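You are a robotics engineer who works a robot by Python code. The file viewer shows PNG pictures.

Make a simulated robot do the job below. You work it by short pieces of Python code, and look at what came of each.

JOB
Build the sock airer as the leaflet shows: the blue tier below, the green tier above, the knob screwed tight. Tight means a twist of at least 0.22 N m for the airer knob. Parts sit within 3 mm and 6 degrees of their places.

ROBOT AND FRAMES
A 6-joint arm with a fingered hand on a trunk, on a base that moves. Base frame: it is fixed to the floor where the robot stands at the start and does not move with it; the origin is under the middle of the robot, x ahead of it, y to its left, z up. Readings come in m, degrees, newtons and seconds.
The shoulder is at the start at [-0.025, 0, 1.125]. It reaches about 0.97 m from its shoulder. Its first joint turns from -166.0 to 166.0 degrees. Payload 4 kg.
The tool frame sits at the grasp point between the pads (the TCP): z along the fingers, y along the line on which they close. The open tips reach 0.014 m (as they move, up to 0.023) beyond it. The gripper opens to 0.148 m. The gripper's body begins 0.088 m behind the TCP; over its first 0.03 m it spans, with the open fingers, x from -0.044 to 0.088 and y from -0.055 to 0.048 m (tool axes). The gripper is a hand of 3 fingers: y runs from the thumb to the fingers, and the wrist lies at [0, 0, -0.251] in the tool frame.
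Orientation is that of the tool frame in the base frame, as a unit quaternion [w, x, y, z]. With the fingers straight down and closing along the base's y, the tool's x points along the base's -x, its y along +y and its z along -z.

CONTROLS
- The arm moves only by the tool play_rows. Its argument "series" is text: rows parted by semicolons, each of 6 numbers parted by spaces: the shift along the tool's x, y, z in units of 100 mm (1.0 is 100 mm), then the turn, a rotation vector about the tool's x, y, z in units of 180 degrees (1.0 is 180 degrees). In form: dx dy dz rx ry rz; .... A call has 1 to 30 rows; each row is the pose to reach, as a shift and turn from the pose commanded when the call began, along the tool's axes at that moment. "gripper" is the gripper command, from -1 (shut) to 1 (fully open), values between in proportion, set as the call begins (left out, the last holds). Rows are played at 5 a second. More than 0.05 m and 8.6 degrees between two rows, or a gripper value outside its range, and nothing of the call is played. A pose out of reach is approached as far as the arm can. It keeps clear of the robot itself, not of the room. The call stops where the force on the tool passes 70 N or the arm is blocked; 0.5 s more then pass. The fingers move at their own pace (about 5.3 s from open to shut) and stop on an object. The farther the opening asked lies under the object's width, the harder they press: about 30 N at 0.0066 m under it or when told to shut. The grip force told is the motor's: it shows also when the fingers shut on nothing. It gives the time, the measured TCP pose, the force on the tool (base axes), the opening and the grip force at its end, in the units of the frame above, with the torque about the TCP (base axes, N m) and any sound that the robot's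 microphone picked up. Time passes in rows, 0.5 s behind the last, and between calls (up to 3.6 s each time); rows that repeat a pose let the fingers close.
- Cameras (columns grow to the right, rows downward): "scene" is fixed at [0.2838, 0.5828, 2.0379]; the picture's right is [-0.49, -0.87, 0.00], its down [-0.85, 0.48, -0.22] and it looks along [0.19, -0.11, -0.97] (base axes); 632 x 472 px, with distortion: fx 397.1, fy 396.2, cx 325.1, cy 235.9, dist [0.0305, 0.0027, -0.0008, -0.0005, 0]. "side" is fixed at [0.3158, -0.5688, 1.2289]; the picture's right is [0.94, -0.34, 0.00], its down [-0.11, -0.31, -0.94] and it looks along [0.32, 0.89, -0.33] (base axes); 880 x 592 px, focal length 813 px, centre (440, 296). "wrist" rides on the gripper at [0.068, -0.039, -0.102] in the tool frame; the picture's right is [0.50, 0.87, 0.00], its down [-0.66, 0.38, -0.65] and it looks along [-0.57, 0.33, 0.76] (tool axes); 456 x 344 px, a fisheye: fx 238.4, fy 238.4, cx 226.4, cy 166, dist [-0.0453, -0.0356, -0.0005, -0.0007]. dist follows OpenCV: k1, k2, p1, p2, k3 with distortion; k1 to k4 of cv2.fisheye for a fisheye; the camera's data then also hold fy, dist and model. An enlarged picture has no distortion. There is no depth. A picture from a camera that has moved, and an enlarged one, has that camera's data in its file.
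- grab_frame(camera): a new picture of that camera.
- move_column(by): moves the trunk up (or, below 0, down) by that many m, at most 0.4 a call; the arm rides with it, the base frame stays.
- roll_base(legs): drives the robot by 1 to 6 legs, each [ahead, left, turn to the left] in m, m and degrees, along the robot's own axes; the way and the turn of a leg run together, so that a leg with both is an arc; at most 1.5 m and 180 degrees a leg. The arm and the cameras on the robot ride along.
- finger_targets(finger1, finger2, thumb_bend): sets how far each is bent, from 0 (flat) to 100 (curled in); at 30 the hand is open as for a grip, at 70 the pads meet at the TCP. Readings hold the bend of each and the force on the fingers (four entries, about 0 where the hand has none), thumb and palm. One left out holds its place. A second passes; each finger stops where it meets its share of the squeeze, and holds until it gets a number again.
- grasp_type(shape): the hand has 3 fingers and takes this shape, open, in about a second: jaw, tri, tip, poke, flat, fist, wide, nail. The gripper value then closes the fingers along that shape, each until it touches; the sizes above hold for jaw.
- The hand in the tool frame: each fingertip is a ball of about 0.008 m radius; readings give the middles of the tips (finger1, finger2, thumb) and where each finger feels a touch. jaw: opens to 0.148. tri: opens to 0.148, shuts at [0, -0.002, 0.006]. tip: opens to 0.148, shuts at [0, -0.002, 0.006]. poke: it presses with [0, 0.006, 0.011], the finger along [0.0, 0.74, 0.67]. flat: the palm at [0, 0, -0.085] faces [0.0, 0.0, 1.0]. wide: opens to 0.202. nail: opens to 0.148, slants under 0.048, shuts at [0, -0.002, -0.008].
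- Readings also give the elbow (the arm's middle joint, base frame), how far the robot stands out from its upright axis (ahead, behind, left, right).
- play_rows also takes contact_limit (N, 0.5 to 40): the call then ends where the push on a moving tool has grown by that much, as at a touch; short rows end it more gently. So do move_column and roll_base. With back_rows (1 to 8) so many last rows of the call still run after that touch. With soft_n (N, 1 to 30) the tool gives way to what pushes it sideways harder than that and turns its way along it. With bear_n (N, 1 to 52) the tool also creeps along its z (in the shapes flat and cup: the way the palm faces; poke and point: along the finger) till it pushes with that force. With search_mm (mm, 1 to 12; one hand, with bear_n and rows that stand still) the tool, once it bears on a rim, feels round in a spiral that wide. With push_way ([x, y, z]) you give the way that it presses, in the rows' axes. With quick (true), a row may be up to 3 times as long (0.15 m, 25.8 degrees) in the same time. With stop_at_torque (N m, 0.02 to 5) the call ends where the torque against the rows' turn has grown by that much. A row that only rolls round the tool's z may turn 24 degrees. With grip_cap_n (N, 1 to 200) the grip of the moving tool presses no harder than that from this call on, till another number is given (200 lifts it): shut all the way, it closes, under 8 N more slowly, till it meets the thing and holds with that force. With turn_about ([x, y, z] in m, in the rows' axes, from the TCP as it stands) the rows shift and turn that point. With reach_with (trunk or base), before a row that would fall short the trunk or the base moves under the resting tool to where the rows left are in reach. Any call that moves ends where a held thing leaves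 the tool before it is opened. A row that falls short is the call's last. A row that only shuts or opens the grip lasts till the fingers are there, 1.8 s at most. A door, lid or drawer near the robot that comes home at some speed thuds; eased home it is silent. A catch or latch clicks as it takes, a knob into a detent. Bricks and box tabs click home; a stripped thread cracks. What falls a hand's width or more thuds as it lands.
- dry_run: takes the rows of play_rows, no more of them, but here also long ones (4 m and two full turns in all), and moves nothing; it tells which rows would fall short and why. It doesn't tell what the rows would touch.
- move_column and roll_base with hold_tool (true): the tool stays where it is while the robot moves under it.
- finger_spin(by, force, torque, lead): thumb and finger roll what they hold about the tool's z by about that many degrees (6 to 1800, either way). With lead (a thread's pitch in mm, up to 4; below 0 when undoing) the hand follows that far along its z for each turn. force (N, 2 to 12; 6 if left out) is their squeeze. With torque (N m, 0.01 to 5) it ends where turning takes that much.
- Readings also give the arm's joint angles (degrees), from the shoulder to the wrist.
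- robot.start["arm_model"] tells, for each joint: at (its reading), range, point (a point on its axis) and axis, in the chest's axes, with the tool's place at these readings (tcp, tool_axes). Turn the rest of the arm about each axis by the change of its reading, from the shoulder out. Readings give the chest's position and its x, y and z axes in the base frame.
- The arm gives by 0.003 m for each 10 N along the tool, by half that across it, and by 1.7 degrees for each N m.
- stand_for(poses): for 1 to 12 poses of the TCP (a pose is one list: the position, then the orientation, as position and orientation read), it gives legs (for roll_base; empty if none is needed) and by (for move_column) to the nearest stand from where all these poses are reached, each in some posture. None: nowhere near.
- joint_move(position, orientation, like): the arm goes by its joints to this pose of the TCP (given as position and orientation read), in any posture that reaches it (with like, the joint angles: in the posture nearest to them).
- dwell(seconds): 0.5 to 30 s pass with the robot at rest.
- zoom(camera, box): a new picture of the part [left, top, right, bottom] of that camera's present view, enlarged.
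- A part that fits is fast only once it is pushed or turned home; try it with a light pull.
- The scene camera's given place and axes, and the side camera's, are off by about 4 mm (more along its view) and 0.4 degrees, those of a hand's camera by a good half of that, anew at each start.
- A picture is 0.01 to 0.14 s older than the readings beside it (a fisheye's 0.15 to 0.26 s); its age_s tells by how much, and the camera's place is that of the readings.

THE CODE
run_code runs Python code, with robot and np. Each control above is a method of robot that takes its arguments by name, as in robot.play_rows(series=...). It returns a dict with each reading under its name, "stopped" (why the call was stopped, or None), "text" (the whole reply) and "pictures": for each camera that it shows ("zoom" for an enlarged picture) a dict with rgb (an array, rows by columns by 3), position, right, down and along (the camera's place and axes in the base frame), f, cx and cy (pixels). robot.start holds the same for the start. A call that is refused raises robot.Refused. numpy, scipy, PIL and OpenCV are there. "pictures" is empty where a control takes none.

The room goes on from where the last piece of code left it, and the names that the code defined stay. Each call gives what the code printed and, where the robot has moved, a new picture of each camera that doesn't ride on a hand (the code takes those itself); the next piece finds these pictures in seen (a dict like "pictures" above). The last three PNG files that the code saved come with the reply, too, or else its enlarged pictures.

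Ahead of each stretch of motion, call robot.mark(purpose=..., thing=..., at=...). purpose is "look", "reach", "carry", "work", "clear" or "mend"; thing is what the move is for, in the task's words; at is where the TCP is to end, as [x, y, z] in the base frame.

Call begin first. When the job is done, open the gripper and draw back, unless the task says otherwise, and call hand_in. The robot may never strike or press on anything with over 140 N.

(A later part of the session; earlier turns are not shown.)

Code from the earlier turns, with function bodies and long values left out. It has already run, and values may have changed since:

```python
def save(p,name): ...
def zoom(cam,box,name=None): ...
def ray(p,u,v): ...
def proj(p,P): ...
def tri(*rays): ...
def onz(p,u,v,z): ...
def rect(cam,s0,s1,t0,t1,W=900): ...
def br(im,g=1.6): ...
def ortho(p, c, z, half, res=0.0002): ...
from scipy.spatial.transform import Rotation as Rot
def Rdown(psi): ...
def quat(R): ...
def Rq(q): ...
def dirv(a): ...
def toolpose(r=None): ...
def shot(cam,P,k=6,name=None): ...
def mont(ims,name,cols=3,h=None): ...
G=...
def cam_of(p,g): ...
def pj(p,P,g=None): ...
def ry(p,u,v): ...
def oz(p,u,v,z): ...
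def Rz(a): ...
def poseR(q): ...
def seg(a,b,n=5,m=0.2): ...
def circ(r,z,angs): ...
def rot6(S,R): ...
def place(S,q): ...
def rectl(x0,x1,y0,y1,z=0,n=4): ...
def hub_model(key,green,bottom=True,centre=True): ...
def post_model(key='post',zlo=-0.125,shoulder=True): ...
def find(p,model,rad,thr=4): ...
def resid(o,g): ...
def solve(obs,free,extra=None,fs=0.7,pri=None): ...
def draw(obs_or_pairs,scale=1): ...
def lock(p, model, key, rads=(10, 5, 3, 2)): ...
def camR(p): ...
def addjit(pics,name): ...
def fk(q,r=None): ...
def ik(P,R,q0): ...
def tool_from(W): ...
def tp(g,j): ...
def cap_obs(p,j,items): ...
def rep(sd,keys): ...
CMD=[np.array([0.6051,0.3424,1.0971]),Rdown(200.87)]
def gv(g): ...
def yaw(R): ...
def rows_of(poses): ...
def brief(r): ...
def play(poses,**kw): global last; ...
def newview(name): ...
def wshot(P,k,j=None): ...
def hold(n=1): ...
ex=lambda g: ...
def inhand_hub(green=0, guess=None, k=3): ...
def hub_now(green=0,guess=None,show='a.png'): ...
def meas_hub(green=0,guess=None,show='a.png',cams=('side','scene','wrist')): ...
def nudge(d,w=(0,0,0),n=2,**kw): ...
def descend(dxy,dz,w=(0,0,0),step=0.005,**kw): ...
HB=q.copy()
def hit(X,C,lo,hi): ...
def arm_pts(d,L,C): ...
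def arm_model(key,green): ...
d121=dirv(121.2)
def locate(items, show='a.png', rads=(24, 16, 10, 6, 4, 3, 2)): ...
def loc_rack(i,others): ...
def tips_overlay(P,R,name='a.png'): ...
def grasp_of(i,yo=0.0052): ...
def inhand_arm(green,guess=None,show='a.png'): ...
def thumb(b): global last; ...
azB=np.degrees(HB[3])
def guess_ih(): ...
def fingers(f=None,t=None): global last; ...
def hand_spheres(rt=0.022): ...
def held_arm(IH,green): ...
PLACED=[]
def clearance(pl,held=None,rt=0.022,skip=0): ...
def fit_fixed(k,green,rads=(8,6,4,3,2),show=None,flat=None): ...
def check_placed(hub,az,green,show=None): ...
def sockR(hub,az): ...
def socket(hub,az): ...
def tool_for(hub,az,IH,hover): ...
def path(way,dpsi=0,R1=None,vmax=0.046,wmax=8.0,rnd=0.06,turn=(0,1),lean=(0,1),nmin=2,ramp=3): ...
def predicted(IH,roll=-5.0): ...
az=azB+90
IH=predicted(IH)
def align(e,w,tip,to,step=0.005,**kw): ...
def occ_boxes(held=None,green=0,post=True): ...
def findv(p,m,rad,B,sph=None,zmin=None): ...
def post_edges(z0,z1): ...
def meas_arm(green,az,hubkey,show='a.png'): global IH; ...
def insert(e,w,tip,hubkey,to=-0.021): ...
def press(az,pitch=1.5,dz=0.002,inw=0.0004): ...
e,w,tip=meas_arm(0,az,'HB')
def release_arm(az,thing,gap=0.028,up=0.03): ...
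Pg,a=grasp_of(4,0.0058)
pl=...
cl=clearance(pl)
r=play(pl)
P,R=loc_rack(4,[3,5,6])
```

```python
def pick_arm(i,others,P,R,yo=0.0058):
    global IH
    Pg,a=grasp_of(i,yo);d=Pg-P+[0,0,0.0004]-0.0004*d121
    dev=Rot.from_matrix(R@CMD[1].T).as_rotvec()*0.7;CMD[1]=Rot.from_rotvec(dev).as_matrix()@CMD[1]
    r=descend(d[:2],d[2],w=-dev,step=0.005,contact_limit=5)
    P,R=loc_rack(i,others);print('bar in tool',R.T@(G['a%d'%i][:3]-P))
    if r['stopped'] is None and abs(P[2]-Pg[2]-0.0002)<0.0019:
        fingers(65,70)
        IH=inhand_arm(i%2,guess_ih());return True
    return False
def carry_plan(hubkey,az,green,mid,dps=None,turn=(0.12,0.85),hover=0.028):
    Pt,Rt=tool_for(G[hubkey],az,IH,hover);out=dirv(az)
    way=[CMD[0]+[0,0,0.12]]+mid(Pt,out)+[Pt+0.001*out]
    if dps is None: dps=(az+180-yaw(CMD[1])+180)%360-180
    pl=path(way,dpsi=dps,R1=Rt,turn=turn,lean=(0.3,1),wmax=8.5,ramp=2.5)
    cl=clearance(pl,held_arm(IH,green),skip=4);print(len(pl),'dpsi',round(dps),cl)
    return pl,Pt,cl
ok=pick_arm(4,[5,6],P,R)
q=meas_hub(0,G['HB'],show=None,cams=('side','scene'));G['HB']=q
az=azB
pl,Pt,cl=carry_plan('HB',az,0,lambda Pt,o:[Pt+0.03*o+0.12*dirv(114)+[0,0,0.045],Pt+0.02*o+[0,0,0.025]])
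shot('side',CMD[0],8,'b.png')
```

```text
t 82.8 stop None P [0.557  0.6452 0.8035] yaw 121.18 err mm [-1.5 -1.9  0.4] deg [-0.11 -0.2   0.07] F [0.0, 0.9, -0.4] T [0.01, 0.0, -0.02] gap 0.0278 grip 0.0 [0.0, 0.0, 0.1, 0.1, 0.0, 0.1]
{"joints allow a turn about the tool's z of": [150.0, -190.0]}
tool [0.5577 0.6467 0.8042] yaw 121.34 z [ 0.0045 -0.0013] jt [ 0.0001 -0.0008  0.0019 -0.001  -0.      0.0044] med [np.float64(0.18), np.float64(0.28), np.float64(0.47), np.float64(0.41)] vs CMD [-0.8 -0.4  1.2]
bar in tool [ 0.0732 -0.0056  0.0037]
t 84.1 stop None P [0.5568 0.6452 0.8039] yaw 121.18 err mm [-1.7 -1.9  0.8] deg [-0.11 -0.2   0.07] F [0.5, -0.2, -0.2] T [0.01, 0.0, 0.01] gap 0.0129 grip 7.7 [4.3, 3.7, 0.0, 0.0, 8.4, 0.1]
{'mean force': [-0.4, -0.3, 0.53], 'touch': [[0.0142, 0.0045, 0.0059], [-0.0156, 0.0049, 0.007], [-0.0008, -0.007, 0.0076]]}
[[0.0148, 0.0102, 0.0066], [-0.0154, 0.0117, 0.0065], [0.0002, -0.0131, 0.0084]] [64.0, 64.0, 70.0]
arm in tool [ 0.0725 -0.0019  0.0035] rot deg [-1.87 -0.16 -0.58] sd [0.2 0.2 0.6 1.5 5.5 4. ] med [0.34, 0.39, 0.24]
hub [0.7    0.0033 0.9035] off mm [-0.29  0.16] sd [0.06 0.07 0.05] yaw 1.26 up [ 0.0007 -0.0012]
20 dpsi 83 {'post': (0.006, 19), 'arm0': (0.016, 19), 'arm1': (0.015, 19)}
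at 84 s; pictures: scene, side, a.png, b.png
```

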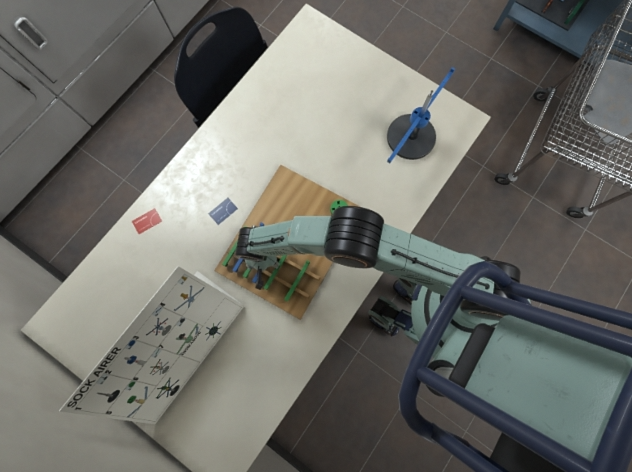

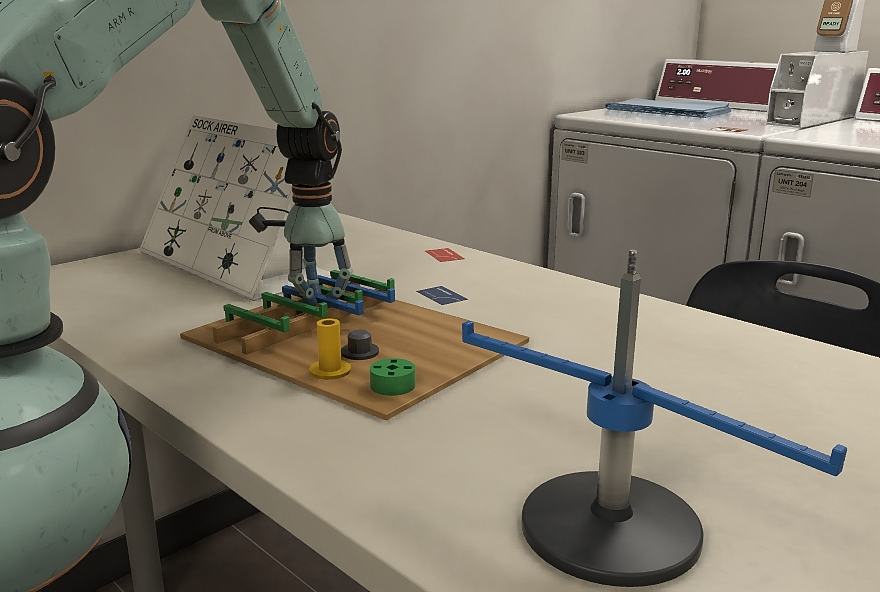

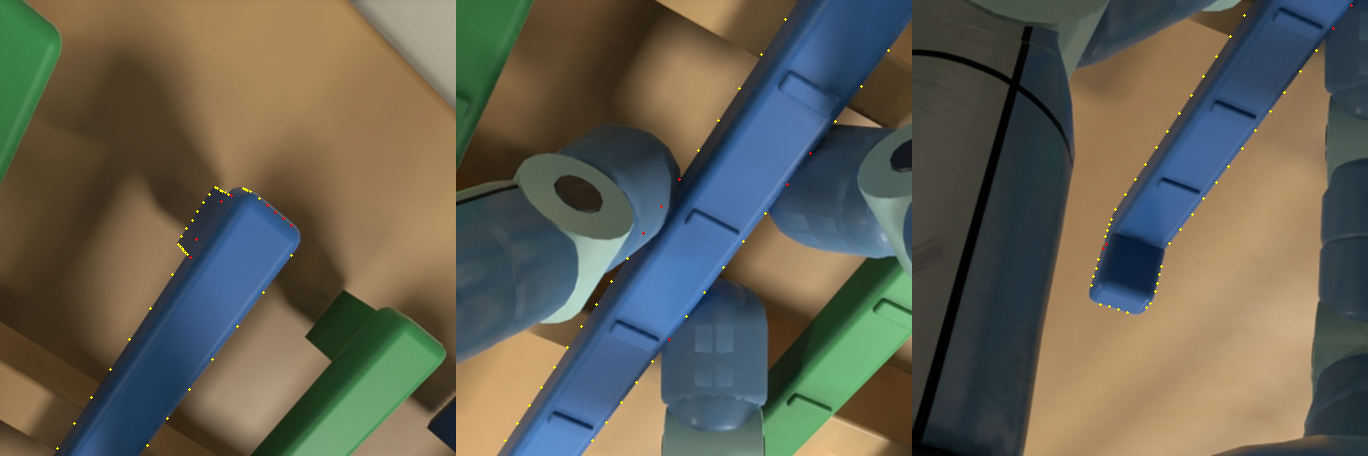

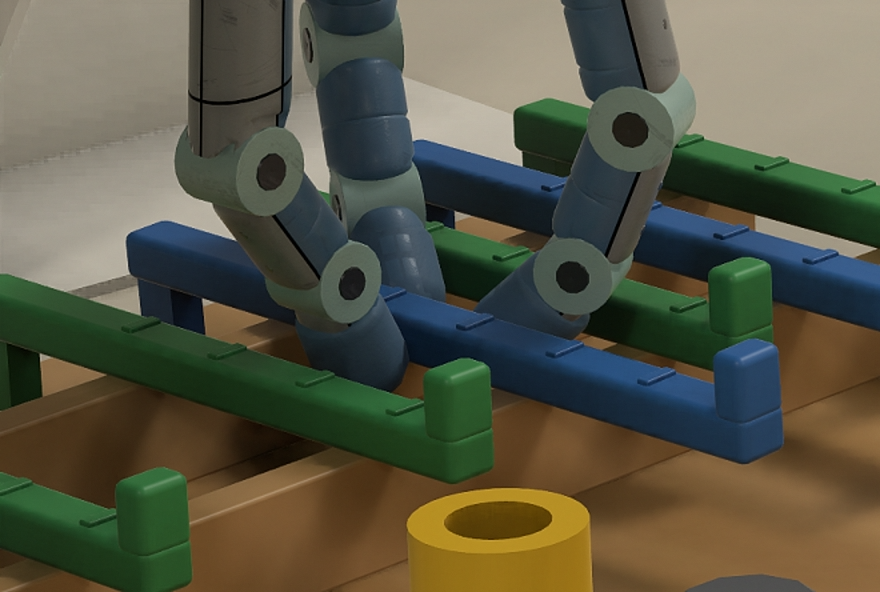

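```python
assert ok
robot.mark(purpose='carry',thing='blue arm',at=[float(v) for v in Pt-[0,0,0.028]])
r=play(pl)
if r['stopped'] is None: e,w,tip=meas_arm(0,az,'HB')
```

```text
t 88.6 stop None P [0.7763 0.0429 0.9446] yaw -153.65 err mm [-6.2 -3.3 -0.5] deg [ 0.25 -0.08 -0.11] F [0.9, 0.2, -2.3] T [0.03, -0.02, 0.01] gap 0.0126 grip 11.1 [5.5, 5.4, 0.0, 0.0, 10.9, 0.0]
{'touch': [[0.0148, 0.0053, 0.0059], [-0.0148, 0.0046, 0.0056], [-0.0001, -0.0071, 0.0072]], "joints allow a turn about the tool's z of": [300.0, -30.0]}
arm in tool [ 0.0725 -0.0011  0.0032] rot deg [-1.71 -0.24 -0.39] sd [0.2 0.2 0.7 1.5 6.2 4.3] med [0.41, 0.33, 0.22]
peg tip - socket (in, side, up) mm [ 2.81 -3.26  8.58] rot err deg [-0.03 -0.04  0.56] med [(37, 0.33), (48, 0.42), (32, 0.46), (44, 0.47), (27, 0.29), (21, 0.91), (87, 0.43), (25, 0.28)] hub [0.7    0.0033 0.9035] [25.8  0.   0. ]
at 89 s; pictures: scene, side, a.png
```

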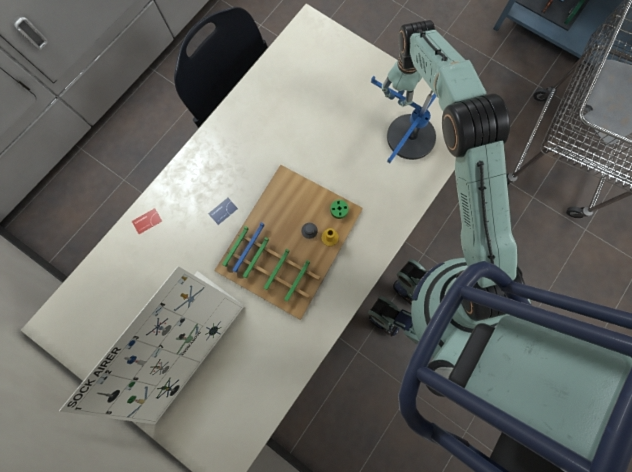

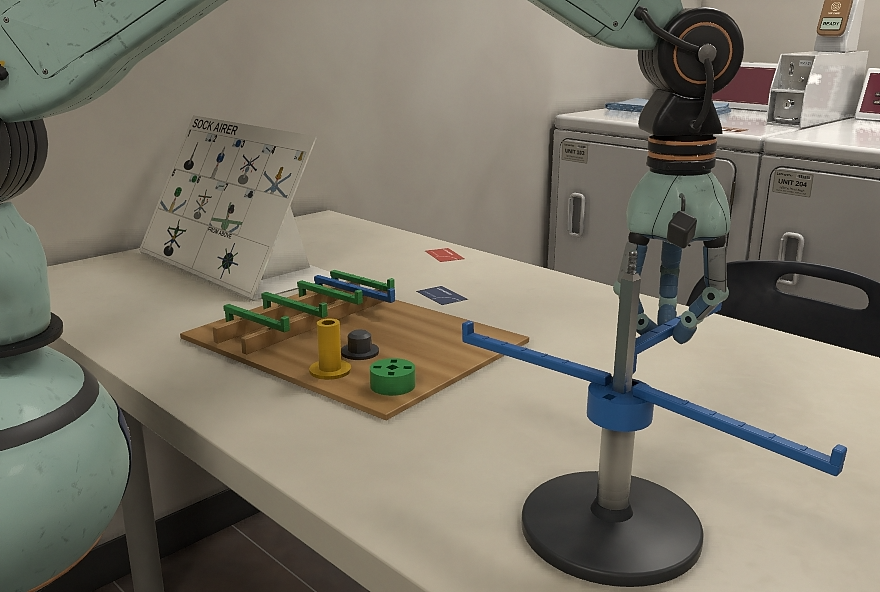

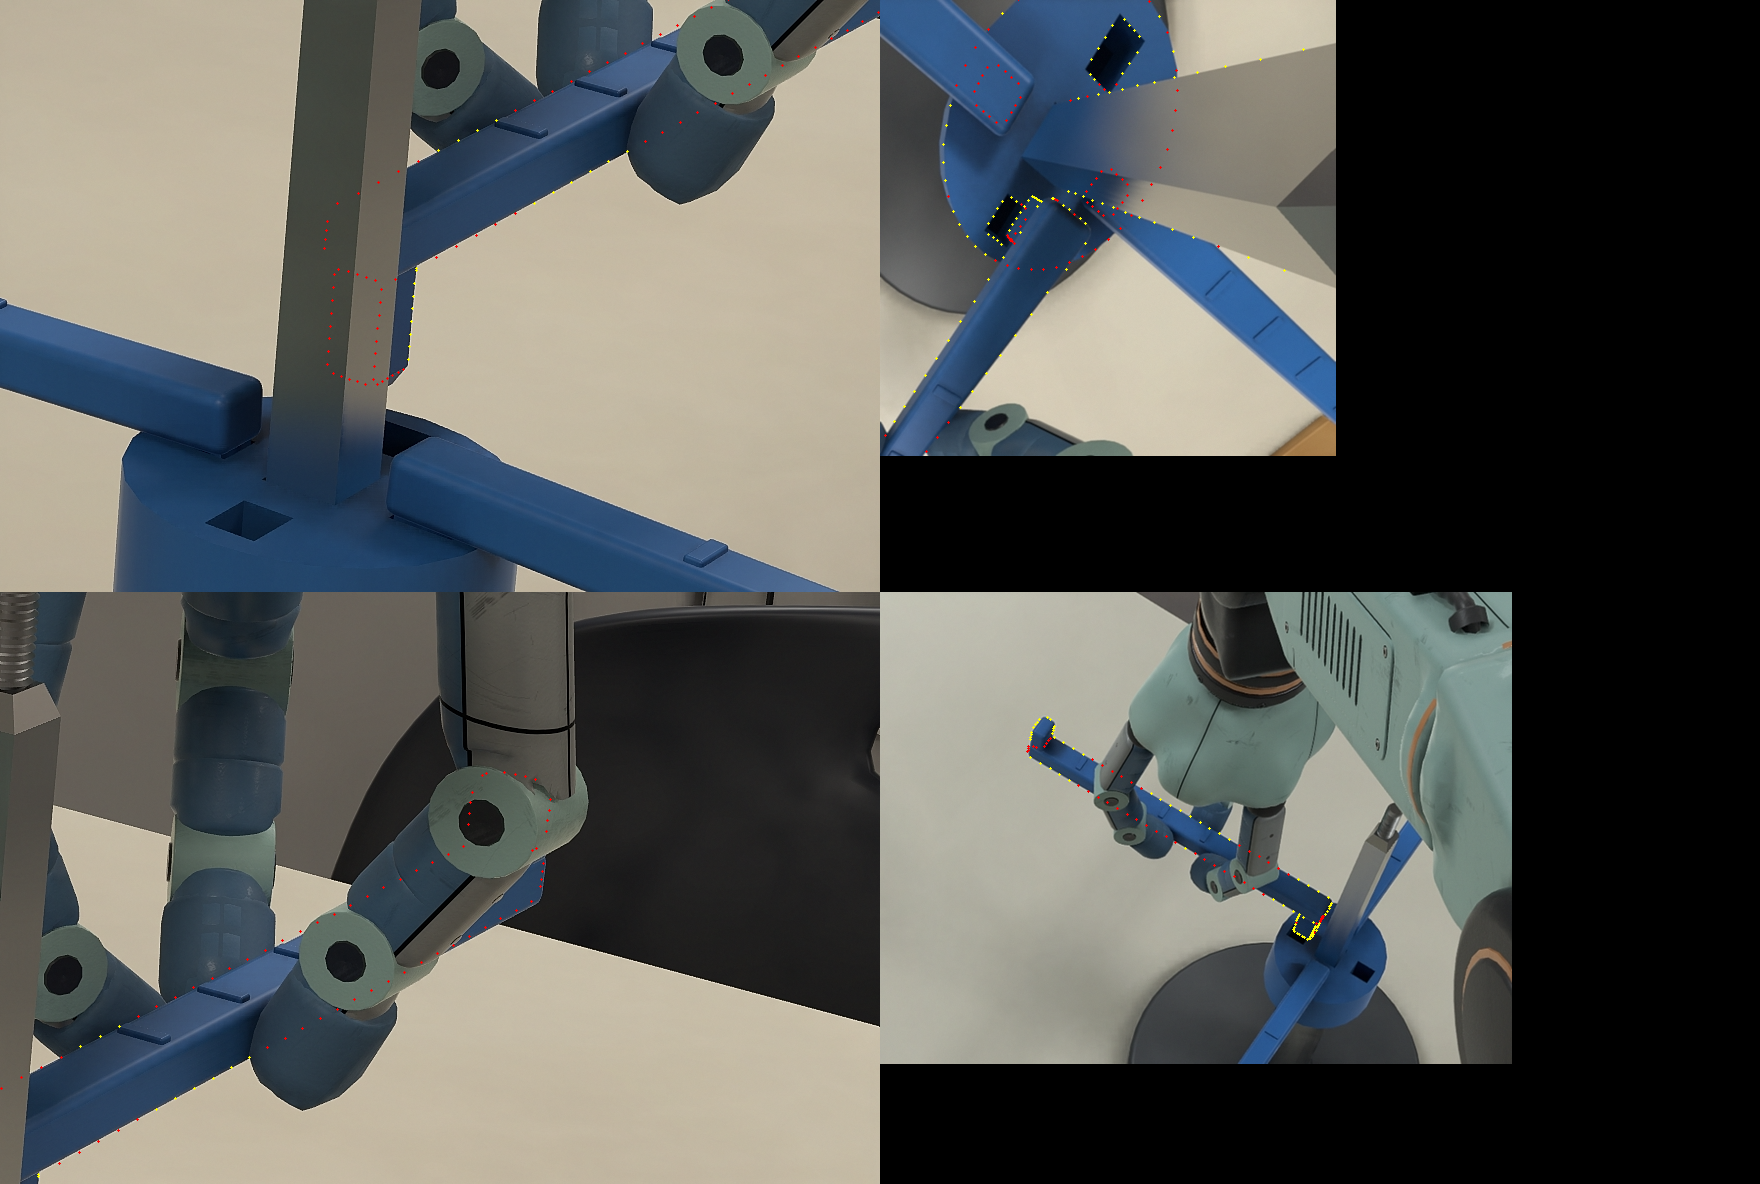

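```python
def insert(e,w,tip,hubkey,az,to=-0.0205):
    P0,R0=CMD;up=poseR(G[hubkey])[:,2]*[.5,.5,1];dz=to-e[2];n=int(np.ceil(abs(dz)/0.003));Pt=tp(G,'jt')[0]
    dR=Rot.from_rotvec(w*0.6*(np.linalg.norm(w)>0.012)).as_matrix();d=(dR@(Pt-tip)+tip-Pt)-0.75*np.r_[e[:2],0]
    nose=lambda f:Rot.from_rotvec(dirv(az+270)*np.radians(1.0)*np.clip(2*f-1,0,1)).as_matrix()
    return play([(P0+d+up*dz*f,nose(f)@dR@R0) for f in np.linspace(1/n,1,n)],contact_limit=4)
def seat(green,az,hubkey):
    global e,w,tip
    r=align(e,w,tip,0.003,contact_limit=4)
    e,w,tip=meas_arm(green,az,hubkey,'a.png')
    if r['stopped'] is None and np.linalg.norm(e[:2])<0.0015 and np.linalg.norm(w)<0.03:
        r=insert(e,w,tip,hubkey,az)
        e,w,tip=meas_arm(green,az,hubkey,'b.png')
seat(0,az,'HB')
```

```text
t 89.3 stop None P [0.7832 0.0399 0.9373] yaw -154.23 err mm [-3.5 -3.9 -2.2] deg [ 0.38 -0.02 -0.13] F [0.8, 0.0, 0.0] T [0.02, 0.01, 0.0] gap 0.0126 grip 10.4 [5.5, 5.5, 0.1, 0.0, 10.9, 0.0]
{'touch': [[0.0152, 0.0054, 0.0063], [-0.0147, 0.0057, 0.0063], [-0.0004, -0.007, 0.0061]], "joints allow a turn about the tool's z of": [300.0, -30.0]}
arm in tool [ 0.0727 -0.001   0.0033] rot deg [-1.85 -0.18 -0.4 ] sd [0.2 0.2 0.7 1.5 6.5 4.3] med [0.66, 0.29, 0.17]
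peg tip - socket (in, side, up) mm [-0.4   1.41  3.84] rot err deg [ 0.9  -0.57 -0.27] med [(37, 0.67), (33, 1.07), (31, 0.59), (45, 0.52), (46, 0.75), (26, 0.81), (84, 0.4), (25, 0.29)] hub [0.7    0.0033 0.9034] [25.8  0.1  0.1]
t 91.5 stop None P [0.7819 0.0402 0.9165] yaw -154.33 err mm [-3.9 -4.3  0.9] deg [ 0.18 -0.13 -0.38] F [0.0, 0.0, -0.3] T [0.01, 0.03, -0.02] gap 0.0126 grip 11.6 [6.0, 5.2, 0.0, 0.1, 11.1, 0.0]
{'touch': [[0.0148, 0.0049, 0.0064], [-0.015, 0.005, 0.0062], [0.0002, -0.0075, 0.0067]], "joints allow a turn about the tool's z of": [300.0, -30.0]}
arm in tool [ 0.0728 -0.0003  0.0031] rot deg [-2.33 -0.59 -0.93] sd [0.2 0.2 0.7 1.6 7.  4.9] med [0.29, 0.19, 0.24]
peg tip - socket (in, side, up) mm [ -0.07  -0.27 -19.42] rot err deg [-1.08 -0.01  0.14] med [(41, 0.33), (23, 0.37), (32, 0.47), (44, 0.48), (17, 0.74), (17, 0.72), (60, 0.36), (19, 0.15)] hub [0.7004 0.0034 0.9035] [25.3  0.2  0.2]
at 91 s; pictures: scene, side, a.png, b.png
```

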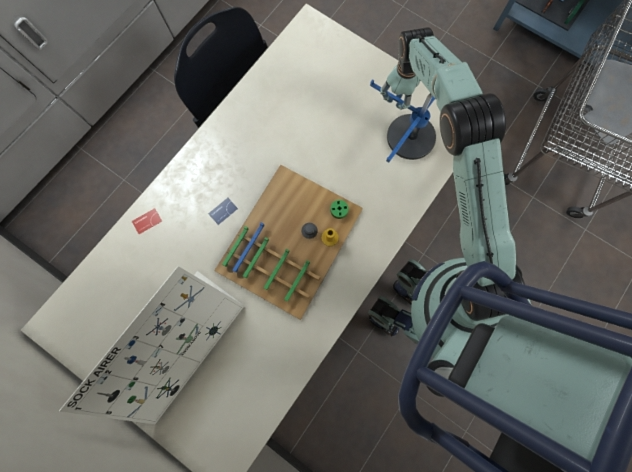

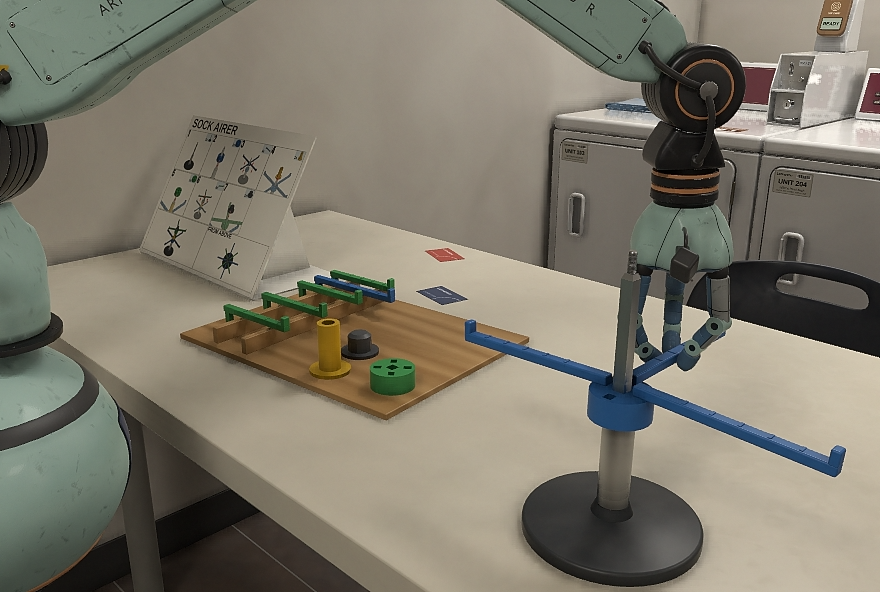

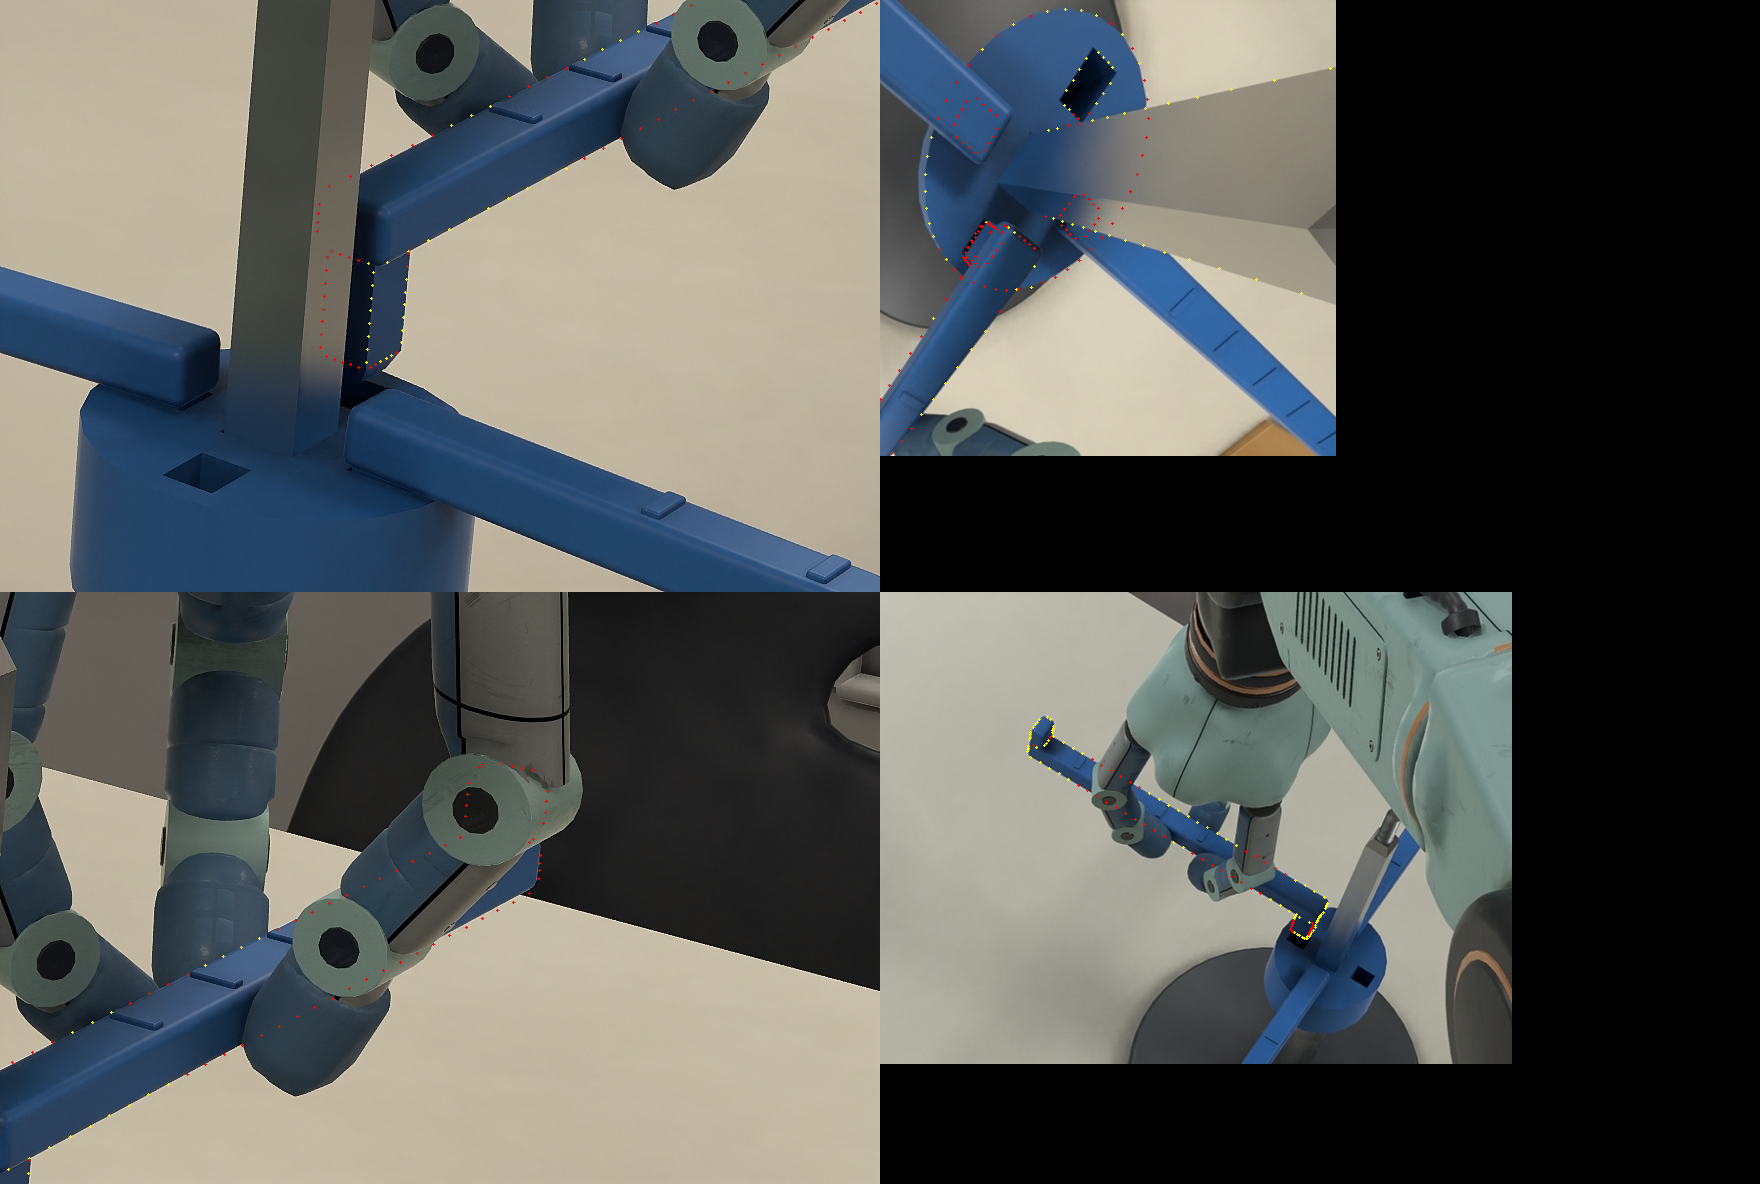

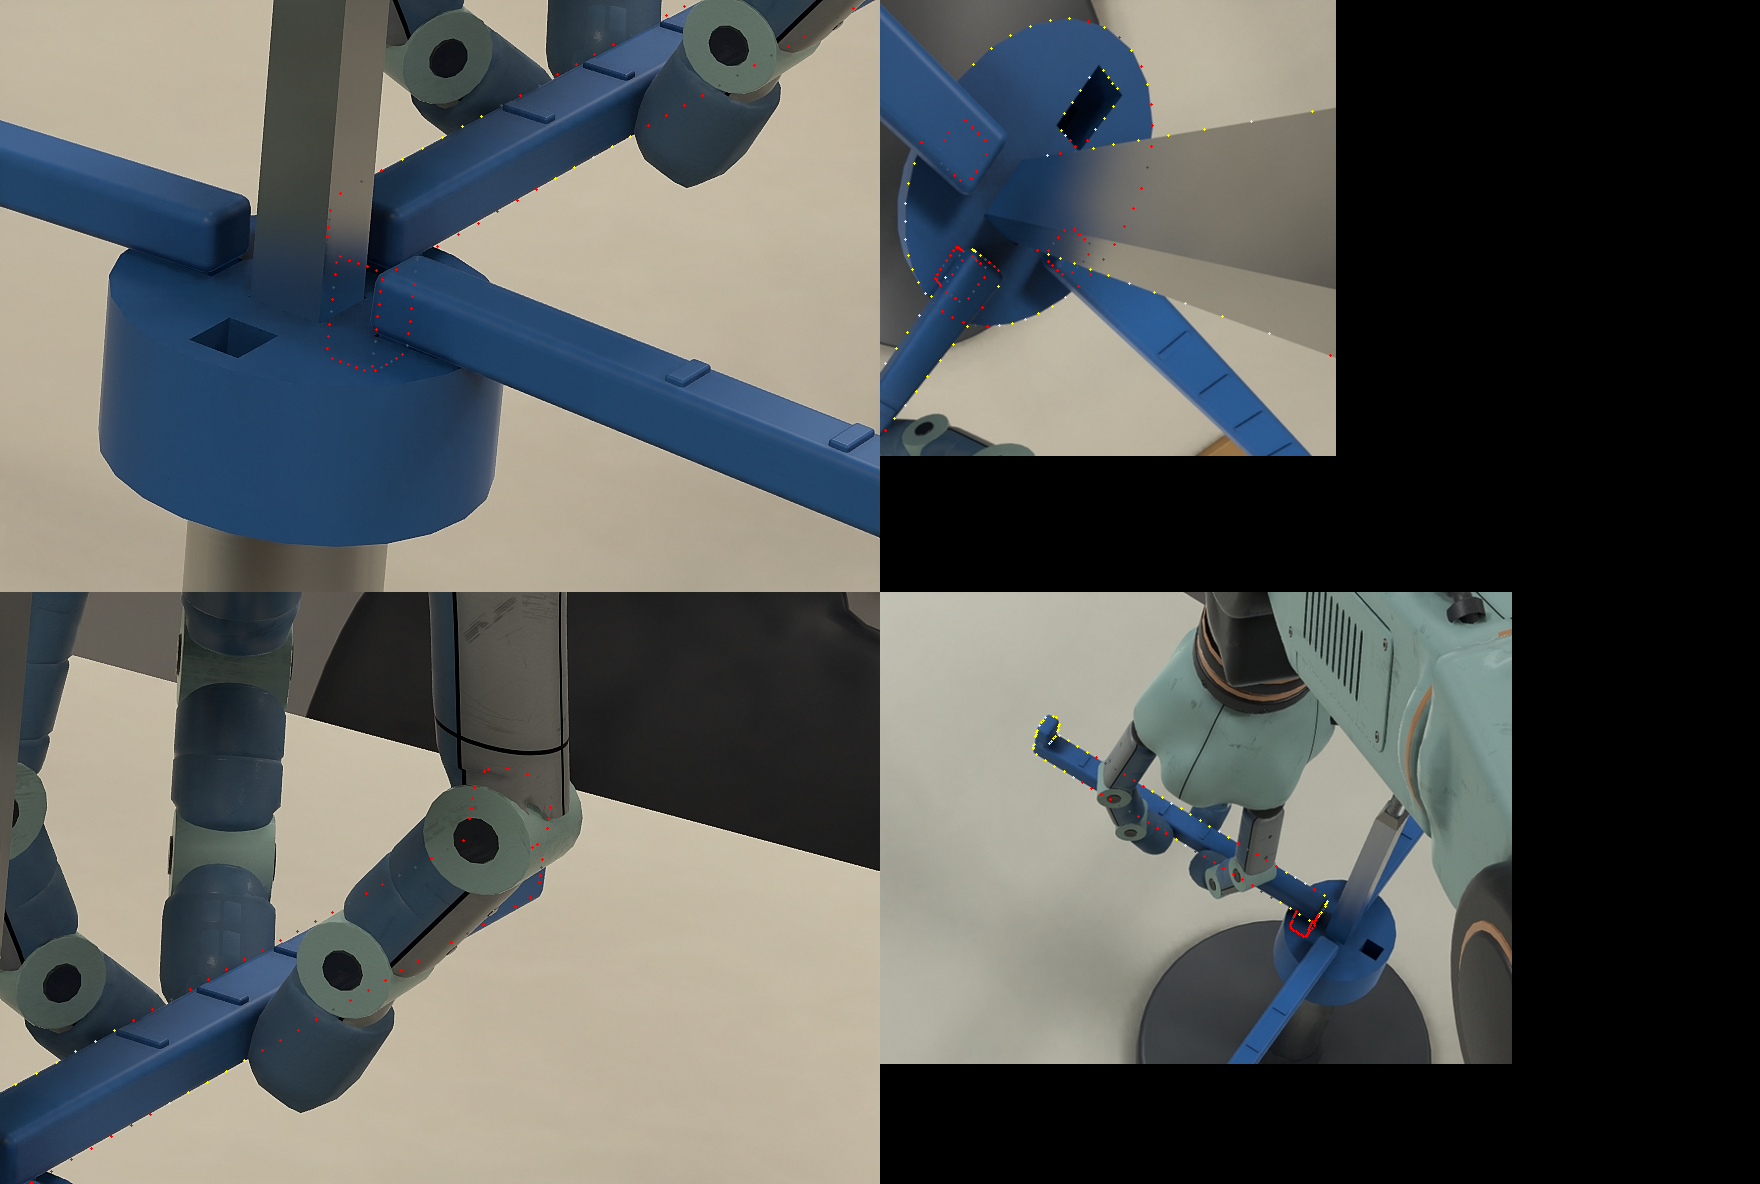

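```python
def anchor(gain=0.8,rg=0.5):
    P,R=tp(G,'jt');dev=Rot.from_matrix(R@CMD[1].T).as_rotvec();print('anchor',np.round((P-CMD[0])*1e3,1),np.round(np.degrees(dev),2))
    CMD[0]=CMD[0]+gain*(P-CMD[0]);CMD[1]=Rot.from_rotvec(dev*rg).as_matrix()@CMD[1]
anchor()
robot.mark(purpose='work',thing='blue arm',at=[float(v) for v in CMD[0]-[0,0,0.001]])
press(az,0.7,0.001,0)
release_arm(az,'blue arm')
PLACED.append((socket(HB,az)+[0,0,.005],socket(HB,az)+[0,0,.0]+0.166*dirv(az)))
check_placed(HB,az,0)
for i in(3,5,6,7):
    old=G['a%d'%i].copy();med=fit_fixed('a%d'%i,i%2,flat=0.8002);print(i,np.round((G['a%d'%i]-old)*1e3,1),med)
Pg,a=grasp_of(6,0.0058)
dps=(a-yaw(CMD[1])+180)%360-180
pl=path([CMD[0]+0.02*dirv(az)+0.02*dirv(114)+[0,0,0.03],CMD[0]+0.02*dirv(az)+0.2*dirv(114)+[0,0,0.04],Pg+[0,0,0.10],Pg+[0,0,0.019]],dpsi=dps,R1=Rdown(a),lean=(0.0,0.6),turn=(0.2,0.85),wmax=8.5,ramp=2.5)
cl=clearance(pl);print(len(pl),cl,dps)
assert min(v[0] for v in cl.values())>-0.012 and cl['post'][0]>0.008 and len(pl)<=30
robot.mark(purpose='reach',thing='blue arm',at=[float(v) for v in Pg])
r=play(pl);print(r['fingertips'])
P,R=loc_rack(6,[5,7]);print('bar in tool',R.T@(G['a6'][:3]-P))
```

```text
anchor [-2.9 -0.1  1. ] [-0.    0.29  0.1 ]
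t 92.3 stop None P [0.7819 0.04   0.9169] yaw -154.31 err mm [-1.6 -4.4  1.4] deg [ 0.1  -0.53 -0.42] F [-1.0, -0.3, -0.6] T [-0.01, 0.07, 0.01] gap 0.0126 grip 11.1 [5.9, 5.2, 0.1, 0.1, 11.1, 0.0]
{'touch': [[0.0153, 0.0046, 0.006], [-0.0157, 0.0037, 0.0063], [-0.0003, -0.0069, 0.0067]], "joints allow a turn about the tool's z of": [300.0, -30.0]}
t 94.0 stop None P [0.7856 0.0468 0.9446] yaw -154.31 err mm [-0.9 -5.  -0.9] deg [ 0.1  -0.53 -0.42] F [0.2, 0.4, -0.2] T [0.02, -0.01, 0.02] gap 0.0279 grip 0.1 [0.0, 0.0, 0.0, 0.0, 0.1, 0.0]
{"joints allow a turn about the tool's z of": [300.0, -30.0]}
placed az 25: off mm [-1.35 -1.09  0.19] yaw,roll,pitch [ 0.66 -0.27 -3.  ] 168
3 [ 0.   0.1 -0.  -0.3] [0.27, 0.41]
5 [-0.1  0.1 -0.   1.4] [0.25, 0.34]
6 [ 0.  -0.1  0.1  0.6] [0.3, 0.22]
7 [ 0.1 -0.1  0.1  0.5] [0.39, 0.18]
19 {'post': (0.023, 0), 'rack': (-0.011, 18), 'arm2': (0.016, 0)} -84.99787185796202
t 98.2 stop None P [0.6241 0.6817 0.8193] yaw 121.02 err mm [ 1.9 -4.8 -3.3] deg [-0.07 -0.36 -0.08] F [0.4, -0.7, 0.4] T [-0.02, -0.02, -0.01] gap 0.0279 grip 0.1 [0.0, 0.0, 0.0, 0.0, 0.0, 0.0]
{"joints allow a turn about the tool's z of": [150.0, -190.0]}
[[0.0192, 0.0111, 0.0059], [-0.0192, 0.0112, 0.0056], [-0.0004, -0.0222, 0.0061]]
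tool [0.6247 0.684  0.8219] yaw 121.08 z [ 0.0034 -0.0014] jt [-0.0001  0.0018  0.0017 -0.002   0.0003  0.002 ] med [np.float64(0.22), np.float64(0.21), np.float64(0.2), np.float64(0.25)] vs CMD [ 2.5 -2.5 -0.7]
bar in tool [ 0.076  -0.0067  0.0214]
at 98 s; pictures: scene, side, a.png
```

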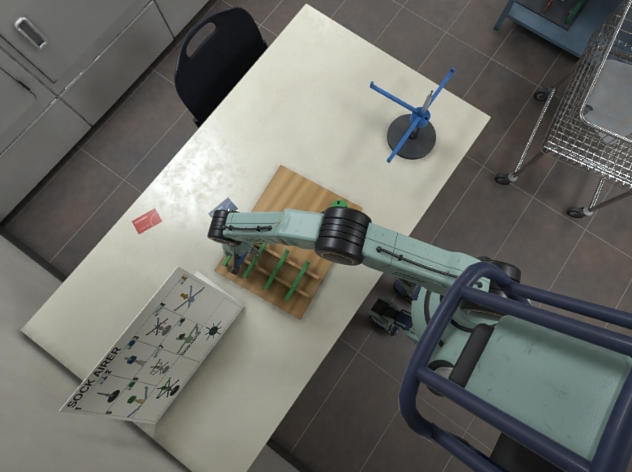

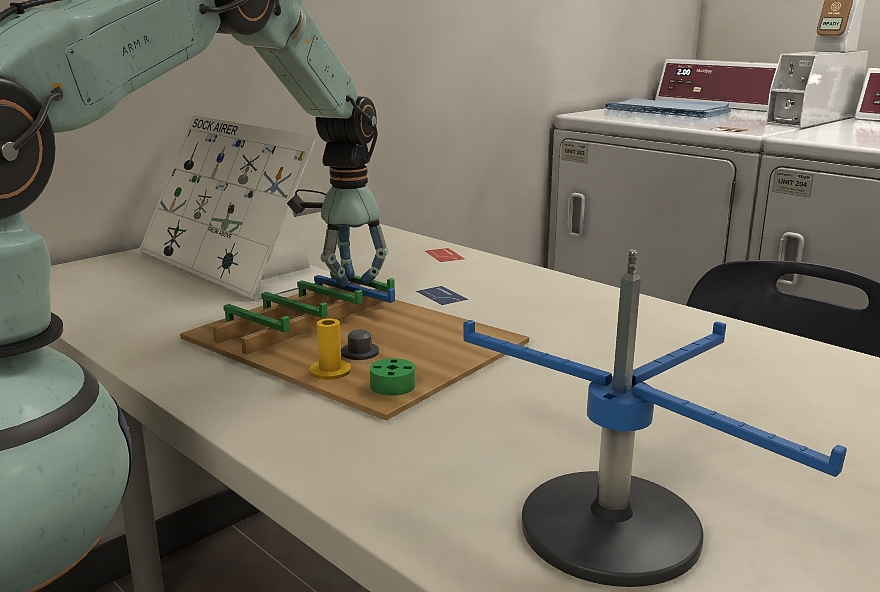

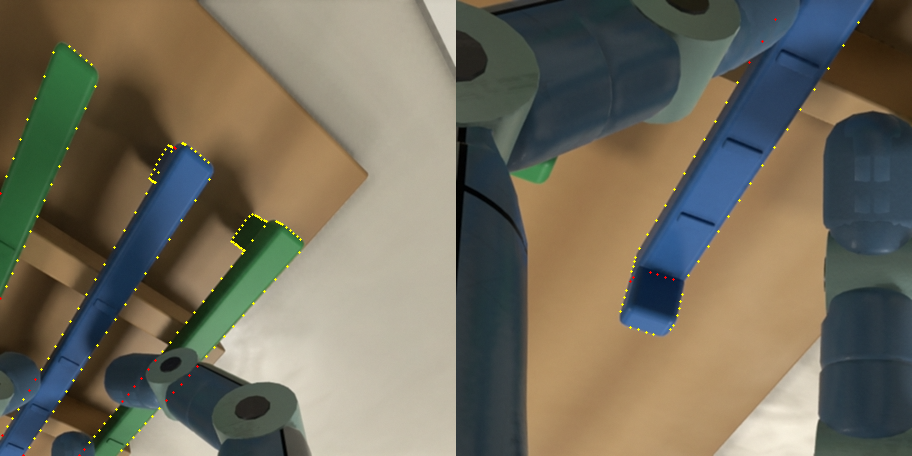

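```python
def pick_arm(i,others,P,R,yo=0.0058):
    global IH
    Pg,a=grasp_of(i,yo);d=Pg-P+[0,0,0.0004]-0.0004*d121
    r=descend(d[:2]*0.9,d[2],step=0.005,contact_limit=5)
    P,R=loc_rack(i,others);print('bar in tool',R.T@(G['a%d'%i][:3]-P))
    if r['stopped'] is None and abs(P[2]-Pg[2]-0.0002)<0.0019:
        anchor(0.6,0.4)
        fingers(65,70)
        IH=inhand_arm(i%2,guess_ih());return True
    return False
ok=pick_arm(6,[7],P,R)
q=meas_hub(0,G['HB'],show=None,cams=('side','scene'));G['HB']=q
az=azB+180
if ok: pl,Pt,cl=carry_plan('HB',az,0,lambda Pt,o:[Pt+0.03*o+0.14*dirv(114)+[0,0,0.05],Pt+0.02*o+[0,0,0.025]])
shot('side',CMD[0],8,'b.png')
```

```text
t 99.5 stop None P [0.6237 0.6846 0.804 ] yaw 121.02 err mm [ 3.5 -3.8 -0.7] deg [ 0.03 -0.41 -0.08] F [0.7, 0.4, -0.1] T [-0.02, 0.03, 0.01] gap 0.0279 grip 0.0 [0.0, 0.1, 0.1, 0.0, 0.1, 0.1]
{"joints allow a turn about the tool's z of": [150.0, -190.0]}
tool [0.6242 0.6871 0.8037] yaw 121.14 z [0.0046 0.0017] jt [ 0.0004  0.0006  0.0007 -0.0008  0.0015  0.0036] med [np.float64(0.17), np.float64(0.26), np.float64(0.36)] vs CMD [ 4.  -1.3 -1. ]
bar in tool [ 0.073  -0.0077  0.0033]
anchor [ 4.  -1.3 -1. ] [ 0.1  -0.26  0.04]
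t 100.8 stop None P [0.6236 0.6848 0.804 ] yaw 121.02 err mm [ 1.  -2.8 -0.1] deg [-0.01 -0.31 -0.1 ] F [-0.2, -0.2, -0.4] T [-0.01, 0.03, 0.01] gap 0.0128 grip 8.4 [5.1, 3.9, 0.0, 0.0, 9.3, 0.0]
{'mean force': [-0.2, 0.02, 0.39], 'touch': [[0.0153, 0.0046, 0.0069], [-0.0148, 0.0041, 0.0062], [-0.0005, -0.0068, 0.0076]]}
[[0.015, 0.011, 0.0066], [-0.015, 0.0109, 0.0054], [0.0, -0.0114, 0.0079]] [64.0, 64.0, 70.0]
arm in tool [ 0.0722 -0.002   0.003 ] rot deg [-2.46  0.04 -0.19] sd [0.2 0.2 0.6 1.4 5.  3.7] med [0.29, 0.35, 0.37]
hub [0.7004 0.0035 0.9036] off mm [0.12 0.41] sd [0.06 0.08 0.06] yaw 0.81 up [0.0111 0.0034]
22 dpsi -97 {'post': (0.006, 21), 'arm0': (0.015, 21), 'arm1': (0.015, 21), 'arm2': (0.026, 21)}
at 101 s; pictures: scene, side, a.png, b.png
```

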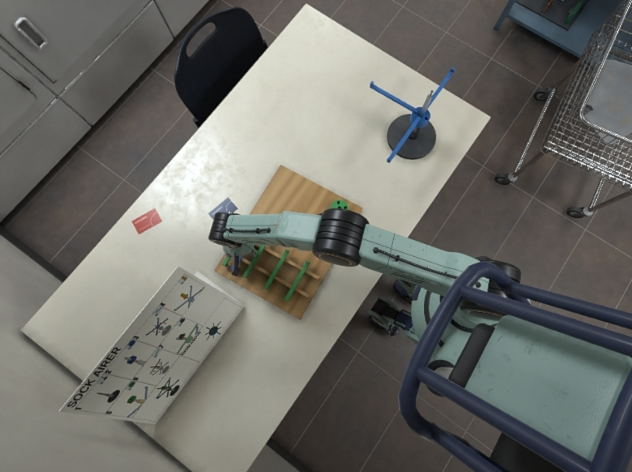

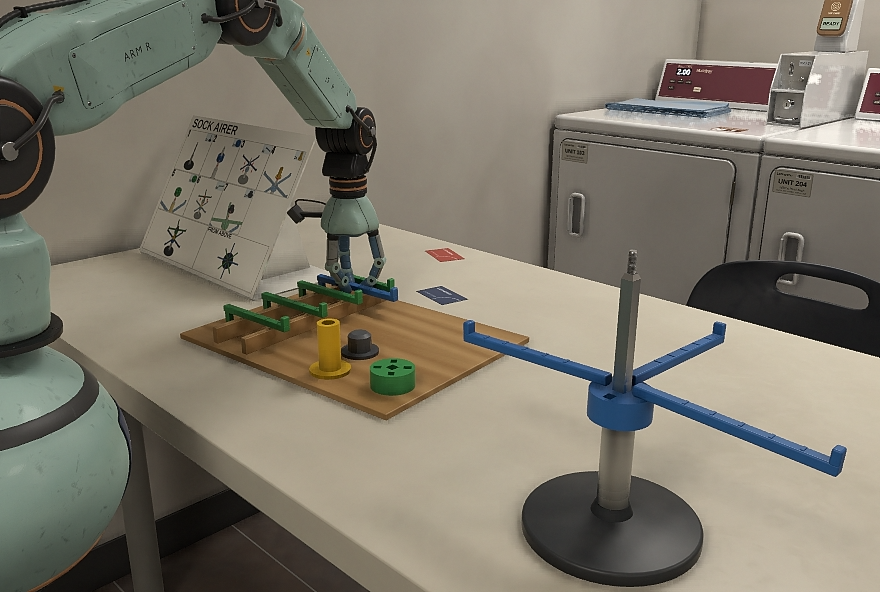

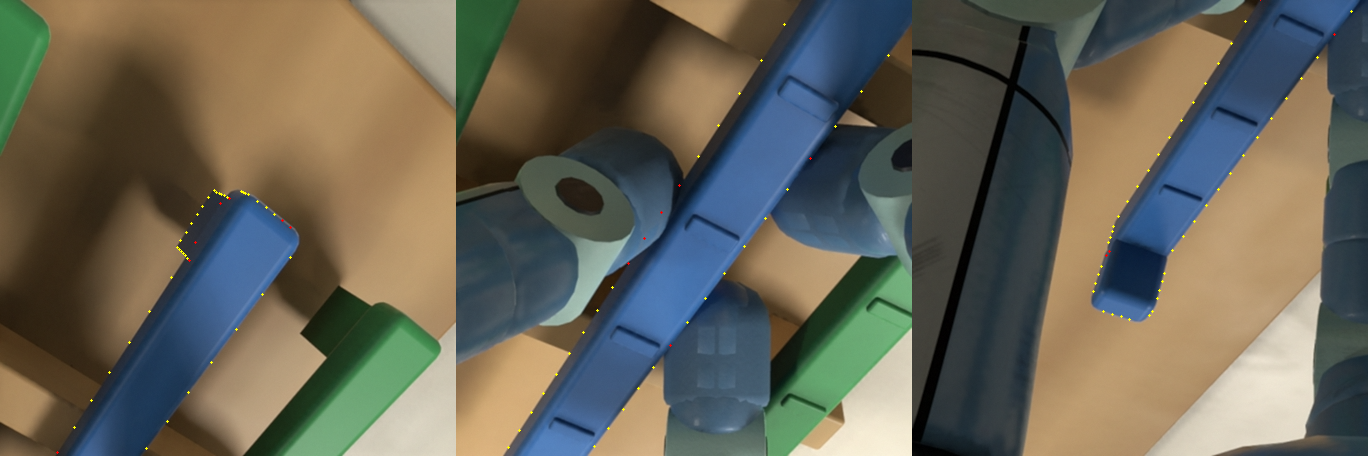

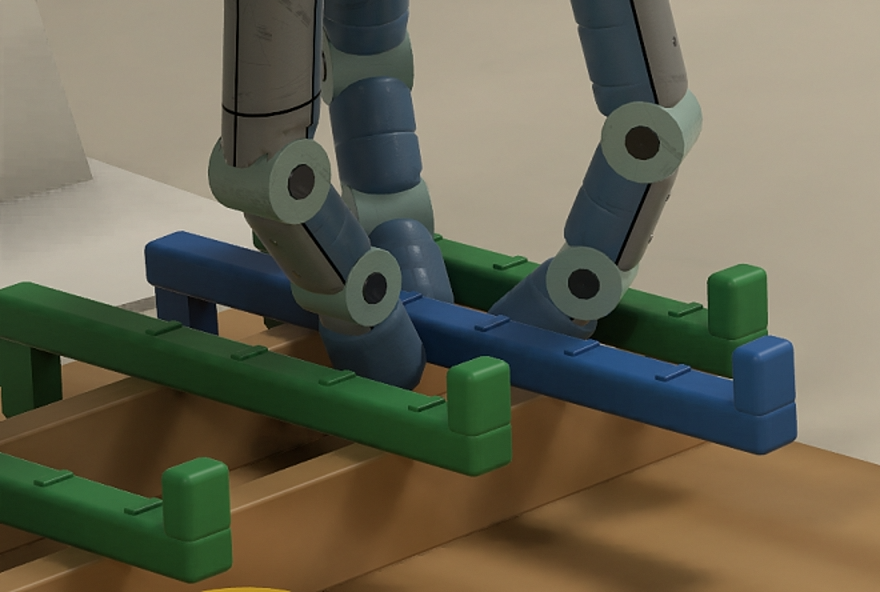

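```python
robot.mark(purpose='carry',thing='blue arm',at=[float(v) for v in Pt-[0,0,0.028]])
r=play(pl)
if r['stopped'] is None: e,w,tip=meas_arm(0,az,'HB')
```

```text
t 105.6 stop None P [ 0.6127 -0.0434  0.9452] yaw 25.55 err mm [-5.4 -5.1 -0.2] deg [ 0.07 -0.12 -0.06] F [0.3, 0.4, -0.3] T [-0.02, 0.02, 0.02] gap 0.0125 grip 10.2 [5.8, 4.5, 0.0, 0.1, 10.4, 0.0]
{'touch': [[0.0141, 0.0044, 0.0068], [-0.0148, 0.0051, 0.0057], [0.0007, -0.0063, 0.0078]], "joints allow a turn about the tool's z of": [140.0, -200.0]}
arm in tool [ 0.0723 -0.0021  0.0039] rot deg [-3.08  0.76  0.33] sd [0.2 0.2 0.6 1.4 5.9 4.1] med [0.4, 0.28, 0.21]
peg tip - socket (in, side, up) mm [-6.77  0.13  8.28] rot err deg [-1.06  0.41  0.67] med [(21, 0.24), (46, 0.57), (29, 0.34), (47, 0.2), (24, 0.39), (48, 0.59), (100, 0.29), (22, 0.24)] hub [0.7004 0.0035 0.9036] [25.4  0.2  0.6]
at 106 s; pictures: scene, side, a.png
```

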